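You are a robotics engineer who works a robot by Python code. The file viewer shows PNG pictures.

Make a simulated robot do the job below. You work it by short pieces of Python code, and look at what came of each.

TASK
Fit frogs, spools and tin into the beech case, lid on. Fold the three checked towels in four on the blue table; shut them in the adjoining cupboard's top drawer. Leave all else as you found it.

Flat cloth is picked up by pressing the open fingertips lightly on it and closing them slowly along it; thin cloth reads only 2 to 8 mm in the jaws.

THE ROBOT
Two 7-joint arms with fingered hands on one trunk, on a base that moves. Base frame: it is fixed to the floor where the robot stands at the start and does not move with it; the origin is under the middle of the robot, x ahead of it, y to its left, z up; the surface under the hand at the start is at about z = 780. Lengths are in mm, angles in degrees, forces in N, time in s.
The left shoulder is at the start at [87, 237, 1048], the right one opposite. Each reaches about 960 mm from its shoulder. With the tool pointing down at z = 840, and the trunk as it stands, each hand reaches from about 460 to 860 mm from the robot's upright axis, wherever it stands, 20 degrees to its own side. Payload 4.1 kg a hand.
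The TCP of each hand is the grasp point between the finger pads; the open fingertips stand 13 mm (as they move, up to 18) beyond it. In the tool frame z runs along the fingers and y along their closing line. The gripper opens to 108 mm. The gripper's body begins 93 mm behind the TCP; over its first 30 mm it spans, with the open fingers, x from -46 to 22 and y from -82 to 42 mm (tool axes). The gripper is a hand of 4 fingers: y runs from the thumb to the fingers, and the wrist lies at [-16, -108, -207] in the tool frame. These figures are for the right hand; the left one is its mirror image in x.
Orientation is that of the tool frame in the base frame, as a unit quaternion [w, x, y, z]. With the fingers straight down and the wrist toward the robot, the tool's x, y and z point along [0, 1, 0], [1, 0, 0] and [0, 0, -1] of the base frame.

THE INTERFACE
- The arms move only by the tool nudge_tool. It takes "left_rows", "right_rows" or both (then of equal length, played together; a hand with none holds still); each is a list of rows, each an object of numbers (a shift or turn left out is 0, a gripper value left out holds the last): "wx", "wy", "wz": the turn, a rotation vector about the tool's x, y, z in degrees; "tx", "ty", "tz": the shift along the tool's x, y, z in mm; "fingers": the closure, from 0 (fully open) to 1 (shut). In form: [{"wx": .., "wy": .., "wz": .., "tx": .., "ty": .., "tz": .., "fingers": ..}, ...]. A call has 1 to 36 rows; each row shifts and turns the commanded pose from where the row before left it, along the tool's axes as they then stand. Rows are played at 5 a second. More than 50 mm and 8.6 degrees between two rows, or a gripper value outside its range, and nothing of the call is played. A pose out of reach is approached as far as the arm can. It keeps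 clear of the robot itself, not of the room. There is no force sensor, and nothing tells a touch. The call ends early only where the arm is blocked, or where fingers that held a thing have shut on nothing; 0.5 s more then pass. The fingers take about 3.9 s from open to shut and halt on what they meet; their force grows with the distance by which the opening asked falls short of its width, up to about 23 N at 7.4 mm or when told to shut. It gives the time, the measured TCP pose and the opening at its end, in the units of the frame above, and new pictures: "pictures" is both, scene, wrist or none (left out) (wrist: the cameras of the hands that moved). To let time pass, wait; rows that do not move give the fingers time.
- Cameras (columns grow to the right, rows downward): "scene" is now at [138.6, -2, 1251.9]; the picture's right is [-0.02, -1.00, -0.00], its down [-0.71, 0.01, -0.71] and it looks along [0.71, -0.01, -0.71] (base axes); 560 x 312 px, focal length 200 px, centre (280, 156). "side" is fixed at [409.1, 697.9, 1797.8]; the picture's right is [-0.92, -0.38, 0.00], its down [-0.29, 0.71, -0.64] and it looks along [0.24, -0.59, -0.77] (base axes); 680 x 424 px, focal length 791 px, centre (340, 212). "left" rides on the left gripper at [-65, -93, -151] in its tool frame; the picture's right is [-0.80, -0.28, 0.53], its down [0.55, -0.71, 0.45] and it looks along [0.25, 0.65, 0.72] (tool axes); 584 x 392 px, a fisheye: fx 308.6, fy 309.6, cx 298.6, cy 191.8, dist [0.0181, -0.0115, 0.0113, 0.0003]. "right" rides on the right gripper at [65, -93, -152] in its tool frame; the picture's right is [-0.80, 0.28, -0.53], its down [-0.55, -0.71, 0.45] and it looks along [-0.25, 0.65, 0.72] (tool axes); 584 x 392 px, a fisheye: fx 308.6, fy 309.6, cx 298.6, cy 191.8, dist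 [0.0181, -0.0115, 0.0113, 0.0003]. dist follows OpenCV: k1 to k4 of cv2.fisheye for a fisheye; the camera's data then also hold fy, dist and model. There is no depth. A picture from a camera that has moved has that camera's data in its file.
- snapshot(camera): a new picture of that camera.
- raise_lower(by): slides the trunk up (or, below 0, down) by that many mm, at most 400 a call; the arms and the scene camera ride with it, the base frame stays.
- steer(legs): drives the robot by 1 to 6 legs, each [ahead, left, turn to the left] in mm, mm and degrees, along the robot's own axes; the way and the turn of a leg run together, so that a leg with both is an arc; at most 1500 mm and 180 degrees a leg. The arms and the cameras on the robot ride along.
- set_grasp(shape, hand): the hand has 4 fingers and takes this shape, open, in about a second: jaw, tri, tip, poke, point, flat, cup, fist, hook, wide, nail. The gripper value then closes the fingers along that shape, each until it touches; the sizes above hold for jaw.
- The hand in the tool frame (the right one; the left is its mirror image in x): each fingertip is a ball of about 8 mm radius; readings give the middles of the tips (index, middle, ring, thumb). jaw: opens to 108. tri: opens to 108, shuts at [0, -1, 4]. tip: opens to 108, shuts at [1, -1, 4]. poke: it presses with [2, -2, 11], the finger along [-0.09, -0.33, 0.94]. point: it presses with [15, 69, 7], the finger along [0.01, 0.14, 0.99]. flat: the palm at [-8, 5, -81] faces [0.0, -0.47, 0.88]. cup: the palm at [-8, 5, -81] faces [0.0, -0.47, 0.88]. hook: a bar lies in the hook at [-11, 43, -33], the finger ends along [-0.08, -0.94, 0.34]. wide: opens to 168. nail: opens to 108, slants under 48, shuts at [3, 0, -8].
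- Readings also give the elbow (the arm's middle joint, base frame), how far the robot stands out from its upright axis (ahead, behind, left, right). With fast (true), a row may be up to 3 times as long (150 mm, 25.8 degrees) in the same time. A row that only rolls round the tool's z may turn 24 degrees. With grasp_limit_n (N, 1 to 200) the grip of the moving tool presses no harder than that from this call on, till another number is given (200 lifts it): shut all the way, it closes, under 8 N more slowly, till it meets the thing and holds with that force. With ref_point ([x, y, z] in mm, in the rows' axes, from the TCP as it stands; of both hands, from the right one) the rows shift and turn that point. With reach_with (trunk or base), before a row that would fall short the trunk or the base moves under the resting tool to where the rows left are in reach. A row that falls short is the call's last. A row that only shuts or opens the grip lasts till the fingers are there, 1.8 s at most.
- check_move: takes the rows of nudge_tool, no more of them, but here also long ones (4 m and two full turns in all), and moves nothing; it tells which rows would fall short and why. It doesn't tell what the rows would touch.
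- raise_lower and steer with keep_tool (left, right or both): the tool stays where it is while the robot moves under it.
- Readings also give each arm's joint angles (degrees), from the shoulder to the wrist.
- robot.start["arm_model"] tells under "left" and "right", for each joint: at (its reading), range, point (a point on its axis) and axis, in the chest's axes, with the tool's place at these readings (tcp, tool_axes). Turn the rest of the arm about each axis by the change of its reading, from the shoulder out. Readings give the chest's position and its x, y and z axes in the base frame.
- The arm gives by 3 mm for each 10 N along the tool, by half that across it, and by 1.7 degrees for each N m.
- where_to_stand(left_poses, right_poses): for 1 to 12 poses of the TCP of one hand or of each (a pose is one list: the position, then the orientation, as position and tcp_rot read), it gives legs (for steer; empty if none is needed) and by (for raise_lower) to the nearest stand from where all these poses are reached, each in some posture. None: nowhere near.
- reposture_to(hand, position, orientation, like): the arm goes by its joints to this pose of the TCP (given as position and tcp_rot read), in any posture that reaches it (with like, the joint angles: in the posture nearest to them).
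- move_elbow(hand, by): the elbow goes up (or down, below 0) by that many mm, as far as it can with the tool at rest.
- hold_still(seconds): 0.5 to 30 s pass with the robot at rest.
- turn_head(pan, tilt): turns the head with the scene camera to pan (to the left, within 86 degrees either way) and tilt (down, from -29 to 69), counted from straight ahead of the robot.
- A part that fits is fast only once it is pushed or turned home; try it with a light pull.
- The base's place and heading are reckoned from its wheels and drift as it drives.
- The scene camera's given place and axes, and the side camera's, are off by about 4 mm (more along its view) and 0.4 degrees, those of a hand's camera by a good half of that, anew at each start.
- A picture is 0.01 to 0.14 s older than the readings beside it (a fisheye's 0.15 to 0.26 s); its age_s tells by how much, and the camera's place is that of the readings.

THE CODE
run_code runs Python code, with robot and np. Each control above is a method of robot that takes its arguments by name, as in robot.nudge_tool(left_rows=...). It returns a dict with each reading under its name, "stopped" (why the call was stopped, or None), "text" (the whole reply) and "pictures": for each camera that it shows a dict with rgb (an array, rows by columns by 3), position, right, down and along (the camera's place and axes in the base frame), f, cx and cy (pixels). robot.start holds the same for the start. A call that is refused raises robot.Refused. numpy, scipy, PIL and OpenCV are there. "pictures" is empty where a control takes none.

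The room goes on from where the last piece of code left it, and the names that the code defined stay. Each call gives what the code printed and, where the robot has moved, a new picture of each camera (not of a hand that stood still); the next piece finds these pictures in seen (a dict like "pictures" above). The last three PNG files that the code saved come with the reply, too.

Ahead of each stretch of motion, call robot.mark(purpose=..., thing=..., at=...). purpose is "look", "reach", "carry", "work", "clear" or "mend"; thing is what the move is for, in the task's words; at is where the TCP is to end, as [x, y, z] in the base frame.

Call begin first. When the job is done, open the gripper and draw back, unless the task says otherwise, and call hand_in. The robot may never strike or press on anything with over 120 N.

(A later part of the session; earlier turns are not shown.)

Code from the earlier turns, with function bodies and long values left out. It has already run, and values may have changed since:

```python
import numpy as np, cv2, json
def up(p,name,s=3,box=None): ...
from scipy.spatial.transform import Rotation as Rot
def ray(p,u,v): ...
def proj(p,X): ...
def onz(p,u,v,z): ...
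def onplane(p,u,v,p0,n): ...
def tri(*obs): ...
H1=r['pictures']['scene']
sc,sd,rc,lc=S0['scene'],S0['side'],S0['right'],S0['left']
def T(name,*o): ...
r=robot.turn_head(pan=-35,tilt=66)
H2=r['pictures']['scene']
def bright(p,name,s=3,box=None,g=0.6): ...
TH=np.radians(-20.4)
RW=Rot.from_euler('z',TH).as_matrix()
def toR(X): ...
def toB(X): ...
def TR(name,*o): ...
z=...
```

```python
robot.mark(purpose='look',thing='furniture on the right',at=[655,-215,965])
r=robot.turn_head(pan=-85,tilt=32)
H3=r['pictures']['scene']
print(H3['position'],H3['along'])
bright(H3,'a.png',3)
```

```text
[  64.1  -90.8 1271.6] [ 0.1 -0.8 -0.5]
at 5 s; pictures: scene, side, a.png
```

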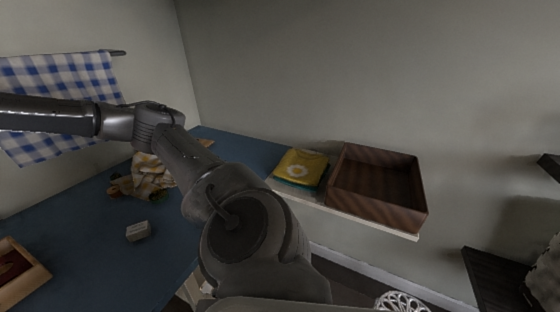

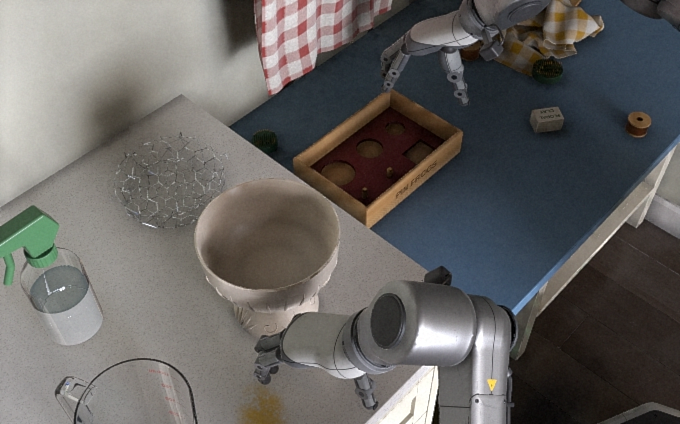

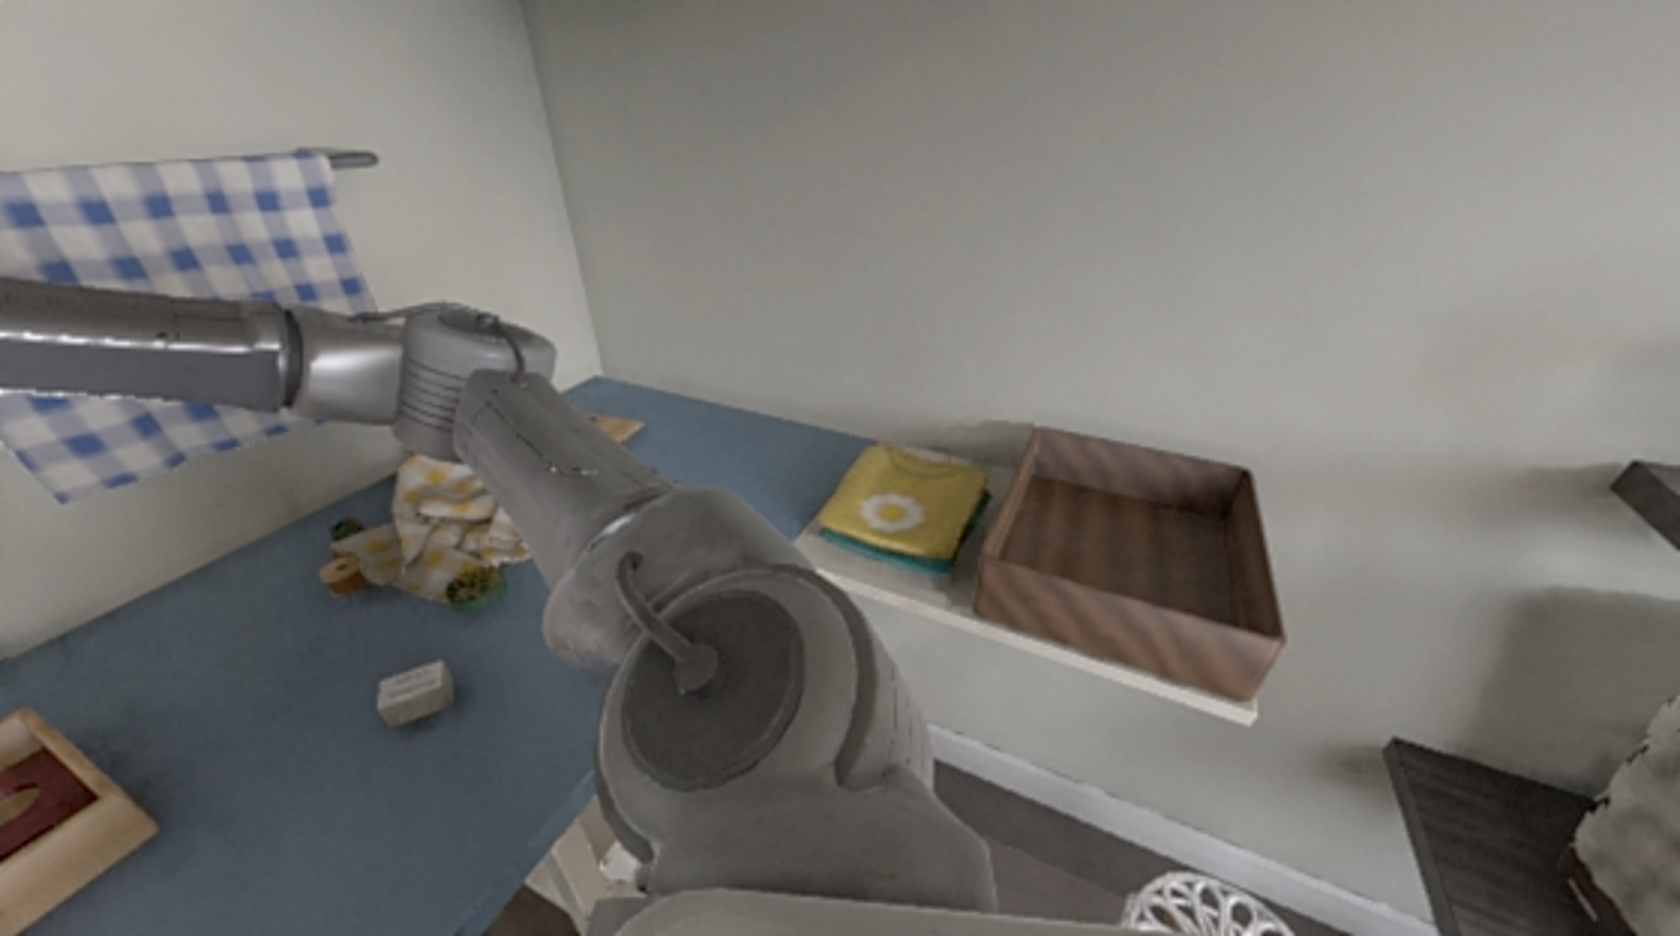

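```python
for z in (790,):
  print(z,[toR(onz(H3,u/3,v/3,z)) for u,v in [(797,541),(1256,712),(598,376),(875,440),(643,424)]])
print('box top',[toR(onz(H3,u/3,v/3,880)) for u,v in [(983,560),(1284,640),(1250,470),(1035,428)]])
print('basket',[toR(onz(H3,1190/3,875/3,z)) for z in (0,150,300,450)])
print('skirting',[toR(onz(H3,u/3,v/3,0)) for u,v in [(935,760),(1380,935)]])
print('dark shelf',[toR(onplane(H3,u/3,v/3,toB([0,-870,0]),toB([0,1,0]))) for u,v in [(1393,740),(1635,463)]])
TR('rail end R',(H1,946/3,246/3),(H3,378/3,159/3))
TR('blue TR',(H1,915/3,240/3),(H3,326/3,155/3))
TR('blue BL',(sc,1249/3,234/3),(H1,701/3,448/3),(H3,62/3,501/3))
TR('tin',(sc,1283/3,537/3),(H3,413/3,682/3),(H2,937/3,140/3),(H1,833/3,665/3))
TR('case FR bot',(sc,1094/3,463/3),(H3,158/3,830/3),(H2,762/3,147/3),(H1,672/3,684/3))
up(rc,'a.png',6,(90,100,340,392))
up(sd,'b.png',7,(240,80,480,240))
```

```text
790 [array([ 394.2, -578. ,  790. ]), array([-107. , -543.4,  790. ]), array([1004.5, -862. ,  790. ]), array([ 405.5, -862.7,  790. ]), array([ 784.6, -740.8,  790. ])]
box top [array([ 157.3, -535.7,  880. ]), array([ -98.7, -544.8,  880. ]), array([ -98.7, -845.6,  880. ]), array([ 160.4, -841.3,  880. ])]
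basket [array([-280.8, -861.8,    0. ]), array([-236.9, -767.6,  150. ]), array([-192.9, -673.3,  300. ]), array([-149. , -579.1,  450. ])]
skirting [array([ 234.1, -875.4,    0. ]), array([-586.4, -900.2,    0. ])]
dark shelf [array([-400.8, -870. ,  494.7]), array([-411.5, -870. ,  960.3])]
rail end R room [ 866.7 -512.2 1209.2] [1.1, 1.1]
blue TR room [ 869.5 -464.2 1217.1] [2.0, 2.0]
blue BL room [ 855.9 -154.   979.2] [1.2, 1.5, 1.1]
tin room [ 570.  -211.5  838.2] [1.3, 1.9, 2.8, 1.3]
case FR bot room [646.7 -57.8 805.8] [0.4, 0.9, 1.0, 1.2]
at 5 s; pictures: a.png, b.png
```

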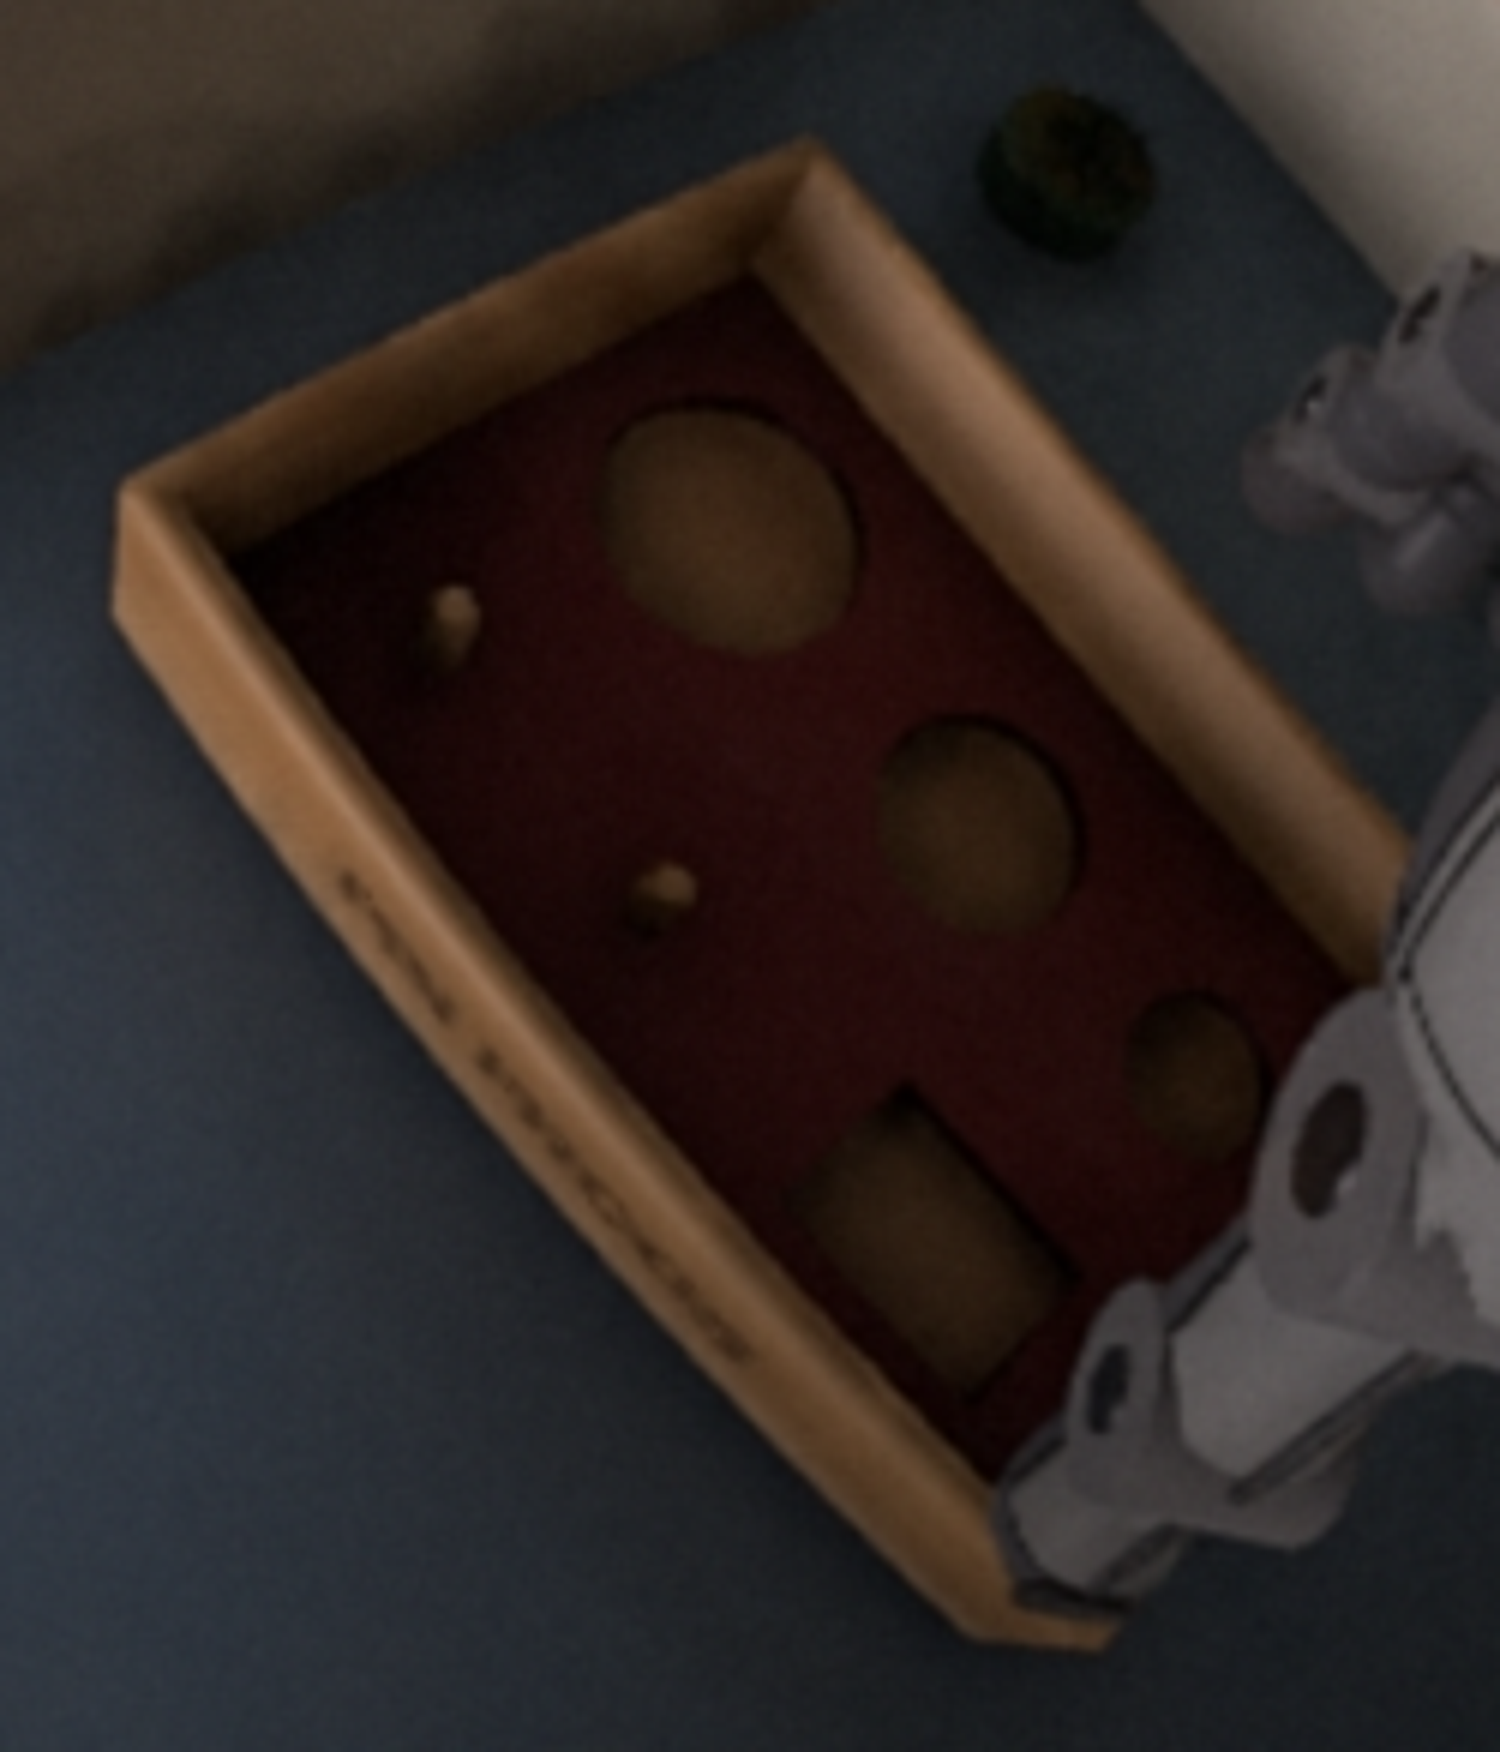

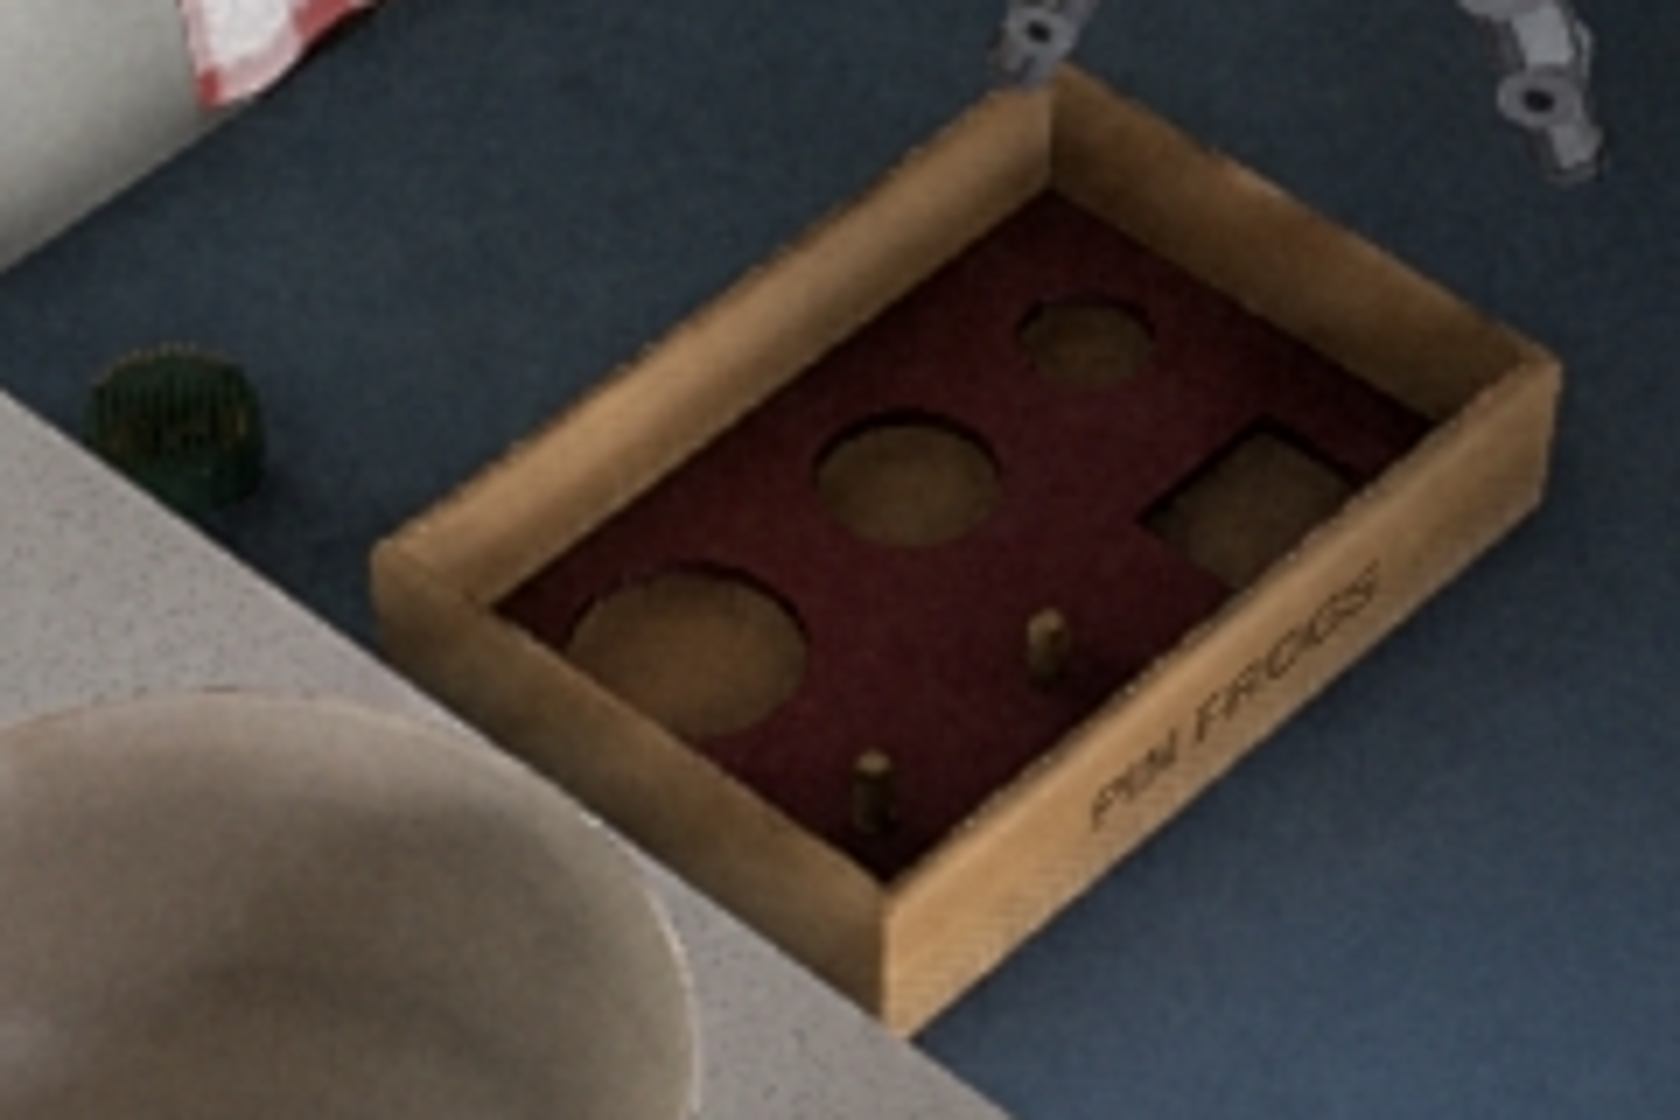

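```python
from scipy.optimize import least_squares
IMG={}   # name -> (pic, camtype, stand)
OBS=[]   # (img, point, u, v, sigma)
def addimg(n,p,t,st=0): IMG[n]=(p,t,st)
def addobs(n,d,s=1.,x0=0,y0=0,sig=0.7):
    global OBS
    OBS=[o for o in OBS if not(o[0]==n and o[1] in d)]
    for k,(u,v) in d.items(): OBS.append((n,k,u/s+x0,v/s+y0,sig))
CAL={t:np.zeros(6) for t in('scene','side','right','left')}
STAND={0:np.zeros(3)}; STANDC={0:np.zeros(2)}
def corr(p,t,st=0,cal=None,sv=None,extra=None):
    c=CAL[t] if cal is None else cal
    if extra is not None: c=c+extra
    M=np.stack([p['right'],p['down'],p['along']],1).astype(float)
    U,_,Vt=np.linalg.svd(M); M=U@Vt
    pos=np.array(p['position'],float)+M@c[:3]; M=M@Rot.from_rotvec(np.radians(c[3:])).as_matrix()
    if t!='side' and st!=0:
        s=STAND[st] if sv is None else sv
        Rz=Rot.from_euler('z',s[2],degrees=True).as_matrix(); c0=np.r_[STANDC[st],0]
        pos=Rz@(pos-c0)+c0+np.r_[s[:2],0]; M=Rz@M
    q=dict(p); q.update(position=pos,right=M[:,0],down=M[:,1],along=M[:,2]); return q
addimg('sc',sc,'scene');addimg('sd',sd,'side');addimg('rc',rc,'right');addimg('lc',lc,'left');addimg('H1',H1,'scene');addimg('H2',H2,'scene');addimg('H3',H3,'scene')
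addobs('rc',dict(BLt=(810,133),FLt=(122,487),FLb=(113,612),FRb=(972,1635),FRt=(1102,1650),BLi=(753,270),peg1=(458,606),peg2=(676,883),rBL=(907,1078),rBR=(1082,1277),rFR=(968,1402),big=(732,526),mid=(980,825),small=(1200,1075)),6,90,100)
addobs('sd',dict(BLt=(370,553),FLt=(890,912),FRt=(1562,368),FRb=(1542,497),BRt=(1058,62),BRi=(1050,190),peg1=(873,762),peg2=(1050,620),rBL=(1137,518),rBR=(1268,415),big=(686,650),mid=(908,478),small=(1086,343)),7,240,80)
addobs('sd',dict(cntBR=(454,236),redBL=(674,240),redBR=(978,22),spool1=(1599,297)),2.5)
addobs('rc',dict(cntBR=(738,70),redBL=(722,107),spool2=(1061,952)),2.5)
addobs('sc',dict(cntBR=(902,190),redBL=(927,203),redBR=(1193,226),spool1=(1459,700),spool2=(1309,402),FLt=(878,378),BLt=(915,309),BRt=(1112,343),FRt=(1107,427),FLb=(876,414),FRb=(1094,463),big=(943,364),mid=(1006,377),small=(1063,388),cntFR=(697,473),tabFL=(741,577)),3)
addobs('H1',dict(redBL=(385,508),redBR=(655,455),FLt=(389,724),FLb=(406,766),FRb=(672,684),FRt=(668,645),BRt=(641,568),BLt=(419,617),spool1=(981,718),cntBR=(358,499),big=(478,661),mid=(557,640),small=(619,624)),3)
addobs('H2',dict(FLt=(489,142),FLb=(517,190),FRb=(762,147),FRt=(756,96),BLt=(487,33),spool1=(1085,217),cntFR=(311,341),tabFL=(468,431),big=(560,95),mid=(635,82),small=(700,69)),3)
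# case model: x,y,yaw (room), tablez, L, W, H, wall, felt, + feature coords
CASE0=dict(x=732,y=62,yaw=-4,z=797,L=235,W=162,H=50,wall=7,felt=11,bx=35,by=62,mx=38,my=-10,sx=40,sy=-75,p1x=-38,p1y=70,p2x=-38,p2y=10,ph=30,rx0=-55,rx1=-20,ry0=-40,ry1=-95)
def casept(c,n):
    L,W,H,w,f=c['L']/2,c['W']/2,c['H'],c['wall'],c['felt']
    d=dict(BLt=(W,L,H),FLt=(-W,L,H),FRt=(-W,-L,H),BRt=(W,-L,H),BLb=(W,L,0),FLb=(-W,L,0),FRb=(-W,-L,0),BRb=(W,-L,0),
      BLi=(W-w,L-w,f),BRi=(W-w,-L+w,f),FRi=(-W+w,-L+w,f),FLi=(-W+w,L-w,f),big=(c['bx'],c['by'],f),mid=(c['mx'],c['my'],f),small=(c['sx'],c['sy'],f),
      peg1=(c['p1x'],c['p1y'],c['ph']),peg2=(c['p2x'],c['p2y'],c['ph']),rBL=(c['rx1'],c['ry0'],f),rBR=(c['rx1'],c['ry1'],f),rFR=(c['rx0'],c['ry1'],f),rFL=(c['rx0'],c['ry0'],f))
    if n not in d: return None
    return toB(Rot.from_euler('z',c['yaw'],degrees=True).apply(d[n])+[c['x'],c['y'],c['z']])
PTS={}; FIX={}; ONTABLE=set()
def BA(verbose=True):
    global CASE0
    ck=list(CASE0)
    free=sorted({o[1] for o in OBS if casept(CASE0,o[1]) is None and o[1] not in FIX})
    free=[n for n in free if sum(o[1]==n for o in OBS)>=2]
    for n in free:
        if n not in PTS: PTS[n]=tri(*[(corr(*IMG[o[0]]),o[2],o[3]) for o in OBS if o[1]==n])[0]
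    ts=list(CAL); sts=[s for s in STAND if s!=0]
    used=sorted({o[0] for o in OBS}); ex=[n for n in used if IMG[n][1]!='side']
    x0=np.concatenate([CAL[t] for t in ts]+[STAND[s] for s in sts]+[[CASE0[k] for k in ck]]+[PTS[n] for n in free]+[np.zeros(6*len(ex))])
    def unpack(x):
        i=0;cal={};sv={0:np.zeros(3)}
        for t in ts: cal[t]=x[i:i+6];i+=6
        for s in sts: sv[s]=x[i:i+3];i+=3
        c=dict(zip(ck,x[i:i+len(ck)]));i+=len(ck)
        pts={}
        for n in free: pts[n]=x[i:i+3];i+=3
        e={}
        for n in ex: e[n]=x[i:i+6];i+=6
        return cal,sv,c,pts,e
    obs=[o for o in OBS if o[1] in free or o[1] in FIX or casept(CASE0,o[1]) is not None]
    names=sorted({o[1] for o in obs})
    def res(x):
        cal,sv,c,pts,e=unpack(x)
        X={n:(pts[n] if n in pts else FIX[n] if n in FIX else casept(c,n)) for n in names}
        r=[]
        for n in used:
            oo=[o for o in obs if o[0]==n]
            if not oo: continue
            p,t,st=IMG[n]; q=corr(p,t,st,cal[t],sv[st] if t!='side' else None,e.get(n))
            uv=proj(q,np.array([X[o[1]] for o in oo]))
            r.append(((uv-np.array([o[2:4] for o in oo]))/np.array([[o[4]] for o in oo])).ravel())
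        for t in ts: r.append(cal[t]/(np.array([2.3,2.3,4,.25,.25,.25]) if t in('scene','side') else np.array([1.3,1.3,2,.15,.15,.15])))
        for s in sts: r.append(sv[s]/np.array([6,6,.6]))
        for n in ex: r.append(e[n]/np.array([.5,.5,.5,.06,.06,.06]))
        r.append(np.array([(c[k]-CASE0[k])/100 for k in ck]))
        r.append(np.array([(pts[n][2]-c['z'])/0.5 for n in free if n in ONTABLE]))
        return np.concatenate(r)
    s=least_squares(res,x0,loss='soft_l1',f_scale=1.5,x_scale=1.0)
    cal,sv,c,pts,e=unpack(s.x)
    CAL.update(cal);STAND.update(sv);CASE0=c;PTS.update(pts)
    global EXTRA; EXTRA=e
    if verbose:
        with np.printoptions(precision=2): print('cal',CAL,'stand',STAND)
        print({k:round(float(v),1) for k,v in c.items()})
        print({n:toR(PTS[n]) for n in free})
        bad=[]
        for o in obs:
            X=pts[o[1]] if o[1] in pts else FIX[o[1]] if o[1] in FIX else casept(c,o[1])
            d=proj(corr(*IMG[o[0]],extra=e.get(o[0])),X)-o[2:4]
            if np.linalg.norm(d)>1.5: bad.append((o[0],o[1],d))
        print('bad',bad,'cost',s.cost,len(obs))
BA()
```

```text
cal {'scene': array([ 2.92,  0.69,  5.64, -0.19,  0.2 ,  0.17]), 'side': array([-1.1 ,  0.15,  0.02,  0.06, -0.52, -0.12]), 'right': array([-0.24, -0.67, -1.84,  0.07,  0.01,  0.13]), 'left': array([-0.,  0., -0., -0., -0., -0.])} stand {0: array([0., 0., 0.])}
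{'x': 750.8, 'y': 57.7, 'yaw': -0.4, 'z': 783.7, 'L': 247.6, 'W': 166.7, 'H': 50.6, 'wall': 6.4, 'felt': 11.2, 'bx': 31.4, 'by': 69.5, 'mx': 31.5, 'my': -11.1, 'sx': 31.9, 'sy': -80.2, 'p1x': -38.5, 'p1y': 79.6, 'p2x': -38.6, 'p2y': 16.5, 'ph': 32.5, 'rx0': -54.6, 'rx1': -19.3, 'ry0': -38.8, 'ry1': -89.8}
{'cntBR': array([1021.7,  254.5,  910. ]), 'cntFR': array([408.3, 258.7, 909.9]), 'redBL': array([874.5, 187.4, 956.3]), 'redBR': array([ 873. , -105. ,  967.4]), 'spool1': array([ 466.4, -327.5,  811. ]), 'spool2': array([ 814.2, -286.2,  816.4]), 'tabFL': array([411.9, 240.1, 771.8])}
bad [('rc', 'cntBR', array([ 3.5, -0.4]))] cost 34.040711235393 74
at 5 s; pictures: none, as the robot has not moved
```

```python
AM=robot.start['arm_model']
def fk(h,q,allpts=False):
    m=AM[h]; R=np.eye(3); t=np.zeros(3); pts=[]
    for i in range(7):
        p=np.array(m['point'][i]);a=np.array(m['axis'][i]);a=a/np.linalg.norm(a)
        pts.append(R@p+t)
        Ri=Rot.from_rotvec(a*np.radians(q[i]-m['at'][i])).as_matrix()
        t=R@(p-Ri@p)+t; R=R@Ri
    P_=R@np.array(m['tcp'])+t; M=R@np.array(m['tool_axes']).T
    return (P_,M,np.array(pts)) if allpts else (P_,M)
def ik(h,p,M,q0,w=0.02):
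    rg=np.array(AM[h]['range']); lo=rg[:,0]+3; hi=rg[:,1]-3
    def f(q):
        P_,M_=fk(h,q); return np.r_[P_-p,200*Rot.from_matrix(M_.T@M).as_rotvec(),w*(q-q0)]
    s=least_squares(f,np.clip(q0,lo+.1,hi-.1),bounds=(lo,hi))
    return s.x,np.linalg.norm(s.fun[:6])
D0=np.array([[0,1,0],[1,0,0],[0,0,-1.]]).T
def ori(yaw=0,pitch=0,roll=0):
    # room-frame orientation: yaw about z (left +); pitch>0 fingers lean forward (toward tool y); roll>0 fingers lean to tool +x (left)
    return Rot.from_euler('z',yaw,degrees=True).as_matrix()@D0@Rot.from_euler('x',-pitch,degrees=True).as_matrix()@Rot.from_euler('y',roll,degrees=True).as_matrix()
def testik(h,stand,p,M,cz=1040,q0=None):
    Rz=Rot.from_euler('z',stand[2],degrees=True).as_matrix(); c=np.array([stand[0],stand[1],cz])+Rz@[5,0,0]
    q,e=ik(h,Rz.T@(np.array(p,float)-c),Rz.T@M,np.array(AM[h]['at']) if q0 is None else q0)
    pts=fk(h,q,True)[2]@Rz.T+c
    return q,e,pts
print(ori(0,20)[:,2],ori(0,0,20)[:,2])
poses=dict(mid=((925,160,797),ori(35)),small=((905,-335,797),ori(0)),big=((782,127,803),ori(45)),peg1=((712,137,820),ori(45)),peg1b=((712,137,820),ori(-40)),lid=((750,-650,810),ori(0)),lidp=((751,58,860),ori(0)),sp1=((460,-322,805),ori(0)),tin=((585,-220,800),ori(30)),tinp=((714,-6,810),ori(0)))
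for stand in [(0,0,20.4),(70,-20,0),(70,-20,15),(90,-60,10)]:
    print(stand)
    for n,(p,M) in poses.items():
        q,e,pts=testik('right',stand,p,M); print('  ',n,round(e,1),q,'elb',pts[3])
```

```text
[ 0.3  0.  -0.9] [ 0.   0.3 -0.9]
(0, 0, 20.4)
   mid 38.5 [  83.6   31.8  -84.6   31.   -90.    40.  -169. ] elb [ 545.9 -125.3 1043. ]
   small 4.1 [  61.4   74.7  -67.2   49.   -90.3   45.8 -169. ] elb [ 472.9 -420.2 1048.7]
   big 0.2 [  76.8   48.4  -72.9   66.3  -96.5   48.9 -169. ] elb [ 546.7 -243.9 1043.3]
   peg1 0.0 [  64.8   46.3  -48.6   83.1 -116.5   67.  -159.1] elb [ 536.4 -261.   980.5]
   peg1b 0.0 [  77.4   30.4  -57.    71.5 -138.1  112.   -77. ] elb [ 544.5 -131.1 1013.9]
   lid 68.8 [  -9.3   98.8  -12.    64.   -89.7   32.7 -169. ] elb [ 297.  -550.4 1089.1]
   lidp 0.0 [  70.2   50.4  -49.8   86.8 -131.    89.  -116.3] elb [ 540.  -272.1 1022.4]
   sp1 0.2 [ 111.3  141.6 -124.6  141.  -121.5   56.4 -130.5] elb [ 119.3 -565.5 1082.4]
   tin 0.0 [  46.6  107.1  -63.6  120.8 -102.2   32.9 -149.8] elb [ 319.7 -527.1 1151.1]
   tinp 0.0 [  60.5   58.7  -48.4   99.8 -131.8   86.7 -112.1] elb [ 514.  -342.1  997.5]
(70, -20, 0)
   mid 50.5 [  90.9    3.3  -85.3   21.2  -90.1   37.8 -169. ] elb [ 525.9 -133.1 1035.1]
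   small 0.0 [  65.3   47.   -44.8   51.5 -118.3   60.3 -166. ] elb [ 481.2 -454.8  987.3]
   big 0.5 [  88.    19.8  -79.6   56.2  -93.6   47.2 -169. ] elb [ 545.5 -242.4 1051.1]
   peg1 0.0 [  75.7   18.6  -55.    74.3 -120.1   67.5 -159.1] elb [ 537.3 -261.5  979.7]
   peg1b 0.0 [  87.     0.8  -58.    56.8 -142.   109.1  -80. ] elb [ 521.9 -125.7 1020.3]
   lid 47.6 [  63.7   87.7  -78.4   70.2  -89.9   35.3 -169. ] elb [ 302.7 -609.1 1095.5]
   lidp 0.0 [  81.3   22.4  -55.5   78.3 -134.    89.4 -115.8] elb [ 543.5 -273.7 1024.1]
   sp1 15.2 [   6.9   77.3    0.6  141.  -117.9   81.6 -128.5] elb [ 197.4 -630.8  961.9]
   tin 0.0 [  48.9   72.2  -45.6  122.6 -113.7   62.3 -147.9] elb [ 350.6 -585.2 1004.2]
   tinp 0.0 [  72.5   30.8  -55.9   93.6 -136.3   90.4 -111.9] elb [ 527.1 -344.7  983.3]
(70, -20, 15)
   mid 15.1 [  85.8   25.1  -82.9   34.1  -90.2   44.3 -169. ] elb [ 595.8 -149.4 1044.8]
   small 0.0 [  49.8   70.8  -40.8   67.  -112.2   58.5 -158.2] elb [ 493.5 -486.8 1003.8]
   big 0.0 [  67.7   36.9  -50.9   76.1 -118.1   65.2 -162. ] elb [ 590.4 -265.9  970.4]
   peg1 0.0 [  68.4   38.8  -52.4   90.3 -121.1   70.8 -149.1] elb [ 591.1 -275.4  979.1]
   peg1b 0.0 [  84.5   22.9  -66.9   74.1 -128.2  112.   -66.3] elb [ 593.2 -137.8 1040.6]
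   lid 51.3 [ -16.7   99.4   -2.3   74.3  -89.9   35.  -169. ] elb [ 305.7 -597.2 1096.6]
   lidp 0.0 [  73.3   42.1  -52.    93.7 -132.4   95.5 -108.9] elb [ 595.6 -284.6 1017.8]
   sp1 42.0 [  17.5  132.9  -47.9  141.  -113.6   23.  -109. ] elb [ 258.7 -523.4 1284.5]
   tin 0.0 [  46.2  100.9  -56.   132.1 -113.4   43.5 -135.7] elb [ 368.7 -569.2 1126.4]
   tinp 0.0 [  63.9   49.9  -50.9  107.1 -134.2   94.8 -105.2] elb [ 573.  -352.6  985.1]
(90, -60, 10)
   mid 21.3 [  88.6   12.6  -83.    25.5  -90.2   43.5 -169. ] elb [ 584.1 -150.7 1039.6]
   small 0.0 [  56.    63.3  -44.2   70.7 -118.2   62.4 -151.6] elb [ 510.4 -519.9  995.7]
   big 0.0 [  72.4   25.6  -53.2   69.8 -120.4   65.1 -161. ] elb [ 595.2 -268.4  973.1]
   peg1 0.0 [  73.2   27.3  -54.9   84.  -123.3   71.1 -148.1] elb [ 596.9 -276.7  980.8]
   peg1b 0.0 [  87.1    9.8  -64.3   63.8 -132.7  112.   -69.4] elb [ 578.8 -136.9 1034.1]
   lid 33.6 [  11.7   99.3  -27.5   79.7  -89.4   37.6 -169. ] elb [ 310.5 -647.5 1095.3]
   lidp 0.0 [  78.1   30.5  -54.6   87.6 -134.2   96.1 -107.7] elb [ 602.6 -286.  1020.3]
   sp1 42.4 [ -63.   108.3   53.1  141.  -113.3   54.7 -108.6] elb [ 280.7 -636.8 1163.1]
   tin 0.0 [  45.6   83.7  -45.6  133.9 -117.9   61.  -132.2] elb [ 414.5 -607.  1047.9]
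   tinp 0.0 [  69.2   38.   -54.3  102.4 -136.5   97.2 -103.6] elb [ 588.6 -353.5  980.7]
at 5 s; pictures: none, as the robot has not moved
```

```python
from scipy.spatial.transform import Slerp
ST={'r':r,'stand':0}
def q2M(q): return Rot.from_quat([q[1],q[2],q[3],q[0]]).as_matrix()
def M2q(M): x,y,z,w=Rot.from_matrix(M).as_quat(); return [float(w),float(x),float(y),float(z)]
def standT():
    st=ST['stand']
    if st==0: return np.eye(3),np.zeros(3)
    s=STAND[st];Rz=Rot.from_euler('z',s[2],degrees=True).as_matrix();c0=np.r_[STANDC[st],0]
    return Rz,c0+np.r_[s[:2],0]-Rz@c0
def pose(h,r=None):
    r=r or ST['r']; A,b=standT()
    return toR(A@np.array(r[h+'_position'],float)+b), RW.T@A@q2M(r[h+'_tcp_rot'])
def ypr(M):
    e=Rot.from_matrix(M@D0.T).as_euler('ZYX',degrees=True); return np.array([e[0],-e[1],e[2]])
def show(r=None,hs=('left','right')):
    r=r or ST['r']
    for h in hs:
        p,M=pose(h,r); print(h,p,'ypr',ypr(M),'w',r[h+'_grip_width'],'q',np.array(r[h+'_joint angles']),'elb',toR(r[h+'_elbow']))
    print('t',r['time'],'stopped',r['stopped'],'chest',toR(r['chest position']))
FC={'left':0.,'right':0.}
def dense(wps,blend,N=60):
    n=len(wps)-1; u=np.linspace(0,n,n*N+1)
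    Pp=np.array([w[0] for w in wps],float); Rs=Rot.from_matrix([w[1] for w in wps]); F=np.array([w[2] for w in wps],float)
    pos=np.stack([np.interp(u,np.arange(n+1),Pp[:,k]) for k in range(3)],1)
    for i in range(1,n):
        b=blend[i-1] if isinstance(blend,(list,tuple)) else blend
        l0=np.linalg.norm(Pp[i]-Pp[i-1]);l1=np.linalg.norm(Pp[i+1]-Pp[i])
        if b<=0 or min(l0,l1)<1e-6: continue
        a0=min(.5,b/l0);a1=min(.5,b/l1)
        A=Pp[i]+(Pp[i-1]-Pp[i])*a0;B=Pp[i]+(Pp[i+1]-Pp[i])*a1
        m=(u>i-a0)&(u<i+a1); t=np.where(u[m]<i,.5*(u[m]-(i-a0))/a0,.5+.5*(u[m]-i)/a1)[:,None]
        pos[m]=(1-t)**2*A+2*t*(1-t)*Pp[i]+t**2*B
    return u,pos,Slerp(np.arange(n+1),Rs)(u),np.interp(u,np.arange(n+1),F)
def plan(v=40,w=7,blend=40,ease=2.5,start=None,df=0.12,**hands):
    D={}
    for h,l in hands.items():
        p0,M0=(start[h] if start else pose(h)); wps=[(p0,M0,FC[h])]
        for x in l:
            p=x[0] if x[0] is not None else wps[-1][0]
            M=x[1] if len(x)>1 and x[1] is not None else wps[-1][1]
            f=x[2] if len(x)>2 and x[2] is not None else wps[-1][2]
            wps.append((np.array(p,float),M,f))
        D[h]=dense(wps,blend)
    ds=0
    for h,(u,pos,R,F) in D.items():
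        vv=np.array(v,float)[np.minimum((u[:-1]+1e-9).astype(int),len(v)-1)] if isinstance(v,(list,tuple)) else v
        ds=np.maximum(ds,np.maximum.reduce([np.linalg.norm(np.diff(pos,axis=0),axis=1)/vv,np.degrees((R[:-1].inv()*R[1:]).magnitude())/w,np.abs(np.diff(F))/df]))
    s=np.r_[0,np.cumsum(ds+1e-9)]; L=s[-1]
    n=max(1,int(np.ceil(L)))
    while True:
        k=np.arange(n)+.5; wt=np.minimum(1,np.minimum(k,n-k)/ease) if ease>0 else np.ones(n)
        if wt.sum()>=L-1e-6: break
        n+=1
    sk=np.r_[0,np.cumsum(wt)]/wt.sum()*L
    out={};path={}
    for h,(u,pos,R,F) in D.items():
        uk=np.clip(np.interp(sk,s,u),0,u[-1]); pk=np.stack([np.interp(uk,u,pos[:,k]) for k in range(3)],1); Rk=Slerp(u,R)(uk); Fk=np.interp(uk,u,F)
        rows=[]
        for i in range(n):
            t=Rk[i].inv().apply(pk[i+1]-pk[i]); ww=np.degrees((Rk[i].inv()*Rk[i+1]).as_rotvec())
            d=dict(tx=float(t[0]),ty=float(t[1]),tz=float(t[2]),wx=float(ww[0]),wy=float(ww[1]),wz=float(ww[2]))
            if abs(Fk[i+1]-Fk[i])>1e-9: d['fingers']=float(np.clip(Fk[i+1],0,1))
            rows.append(d)
        out[h+'_rows']=rows; path[h]=(pk,Rk,Fk)
    return out,path
def chk(**k):
    rows,path=plan(**k); n=len(next(iter(rows.values())))
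    t=robot.check_move(**{a:b[:36] for a,b in rows.items()})['text']
    print(n,'rows:',t[:t.find('time:')] if 'time:' in t else t)
def go(pictures=None,limit=None,quiet=False,extra={},**k):
    rows,path=plan(**k); n=len(next(iter(rows.values())))
    for i in range(0,n,36):
        kw={a:b[i:i+36] for a,b in rows.items()}
        if limit: kw['grasp_limit_n']=limit
        if pictures and i+36>=n: kw['pictures']=pictures
        r=robot.nudge_tool(**kw,**extra); ST['r']=r
        if r['stopped']: print('STOPPED',r['stopped']); break
    for h in path: FC[h]=float(path[h][2][-1])
    if not quiet: show(r,tuple(path))
    return r
def grip(limit=None,n=1,pictures=None,**hf):
    kw={h+'_rows':[{'fingers':float(f)}]*n for h,f in hf.items()}
    if limit: kw['grasp_limit_n']=limit
    if pictures: kw['pictures']=pictures
    r=robot.nudge_tool(**kw);ST['r']=r;FC.update(hf)
    for h in hf: print(h,'w',r[h+'_grip_width'],r[h+'_fingertips'],pose(h)[0],r['stopped'])
    return r
def mark(pu,th,p): robot.mark(purpose=pu,thing=th,at=[round(float(x)) for x in toB(p)])
def C(n): return corr(*IMG[n],extra=EXTRA.get(n))
def RZ(p,u,v,z,s=1.,x0=0,y0=0): return toR(onz(p,u/s+x0,v/s+y0,z))
ZT=783
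c=np.array([RZ(C('sd'),u,v,ZT+28,6,440,0) for u,v in [(553,660),(710,640),(746,710),(592,735)]]);print(c,c.mean(0))
c2=np.array([RZ(C('sc'),u,v,ZT+28,8,400,100) for u,v in [(172,563),(312,660),(268,712),(115,607)]]);print(c2,c2.mean(0))
for cc in(c,c2):
    d=cc[1]-cc[0]+cc[2]-cc[3];print(np.degrees(np.arctan2(d[1],d[0])),np.linalg.norm(d)/2,np.linalg.norm(cc[3]-cc[0]))
show()
chk(right=[((585,-220,900),ori(-45)),((585,-220,805),)])
```

```text
[[ 621.3 -215.9  811. ]
 [ 591.4 -255.9  811. ]
 [ 566.4 -237.   811. ]
 [ 594.1 -196.5  811. ]] [ 593.3 -226.3  811. ]
[[ 621.7 -217.3  811. ]
 [ 589.2 -256.   811. ]
 [ 560.3 -237.9  811. ]
 [ 592.8 -195.5  811. ]] [ 591.  -226.7  811. ]
-125.59676111848889 49.43887408145329 33.47990394129742
-128.66276756198369 51.94457964633327 36.26362035698735
left [464.8 487.7 961.5] ypr [20.2 -0.   0. ] w 107.5 q [  50.4   63.5  -23.   127.6   61.1 -100.3   57.3] elb [108.6 614.4 982. ]
right [689.2  26.4 965.4] ypr [20.6 -0.2  0.1] w 107.8 q [  73.    62.2  -42.3   98.9 -114.    88.7 -133.2] elb [ 521.  -336.5 1072. ]
t 4.6 stopped None chest [   5.     1.3 1039.8]
15 rows: every row is in reach
right fingertips at the last pose, as now bent (base frame): [[504.0, -461.0, 801.0], [487.0, -470.0, 801.0], [471.0, -477.0, 805.0], [439.0, -357.0, 803.0]]
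at 5 s; pictures: scene, side
```

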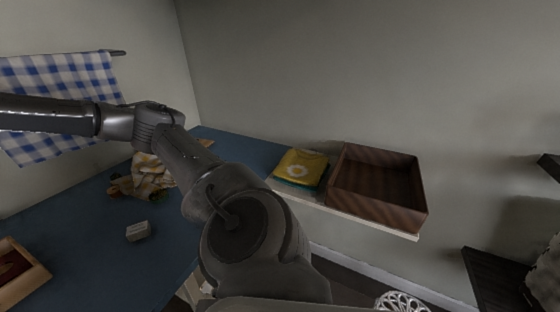

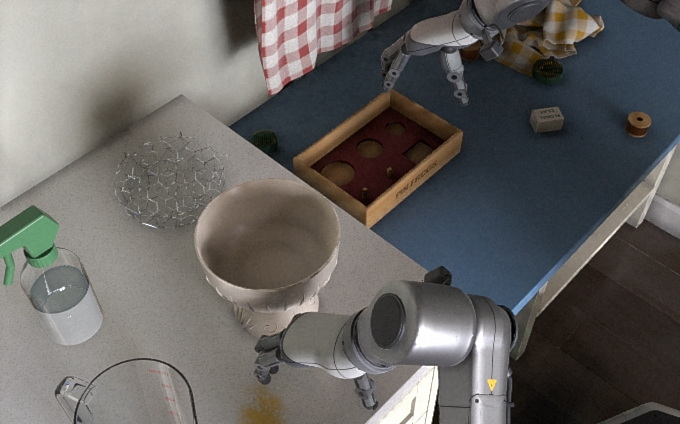

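```python
mark('reach','tin',(592,-226,880))
r=robot.turn_head(pan=-28,tilt=42); ST['r']=r
r=robot.set_grasp(shape='tri',hand='right'); ST['r']=r; print(r['right_fingertips'])
r=go(right=[((592,-226,880),ori(-37),0.42)],pictures='both')
print(r['right_fingertips'],r['pictures'].keys())
def snap(n,cams=('right','side','scene')):
    out={}
    for c in cams:
        p=robot.snapshot(camera=c)['pictures'][c]; addimg(n+c[:2],p,c,ST['stand'] if c!='side' else 0); out[c]=p
    return out
A=snap('a')
bright(A['right'],'a.png',3,g=.7); bright(A['side'],'b.png',5,(400,0,680,200),g=.7); bright(A['scene'],'c.png',3,g=.7)
```

```text
[[9.8, 61.7, 3.3], [-9.6, 61.3, 5.2], [-26.8, -5.6, -54.3], [-6.7, -60.9, 1.4]]
right [ 592.1 -226.4  880.2] ypr [-36.6   0.1   0.2] w 62.4 q [  52.5   91.9  -40.5  126.  -114.9  101.9  -78.6] elb [ 395.1 -494.3 1104. ]
t 10.4 stopped None chest [   4.4    0.6 1039.8]
[[8.7, 38.7, 3.8], [-9.0, 39.4, 4.1], [-27.6, -7.6, -60.2], [-4.5, -38.9, 2.9]] dict_keys(['scene', 'right'])
at 10 s; pictures: scene, right, side, a.png, b.png, c.png
```

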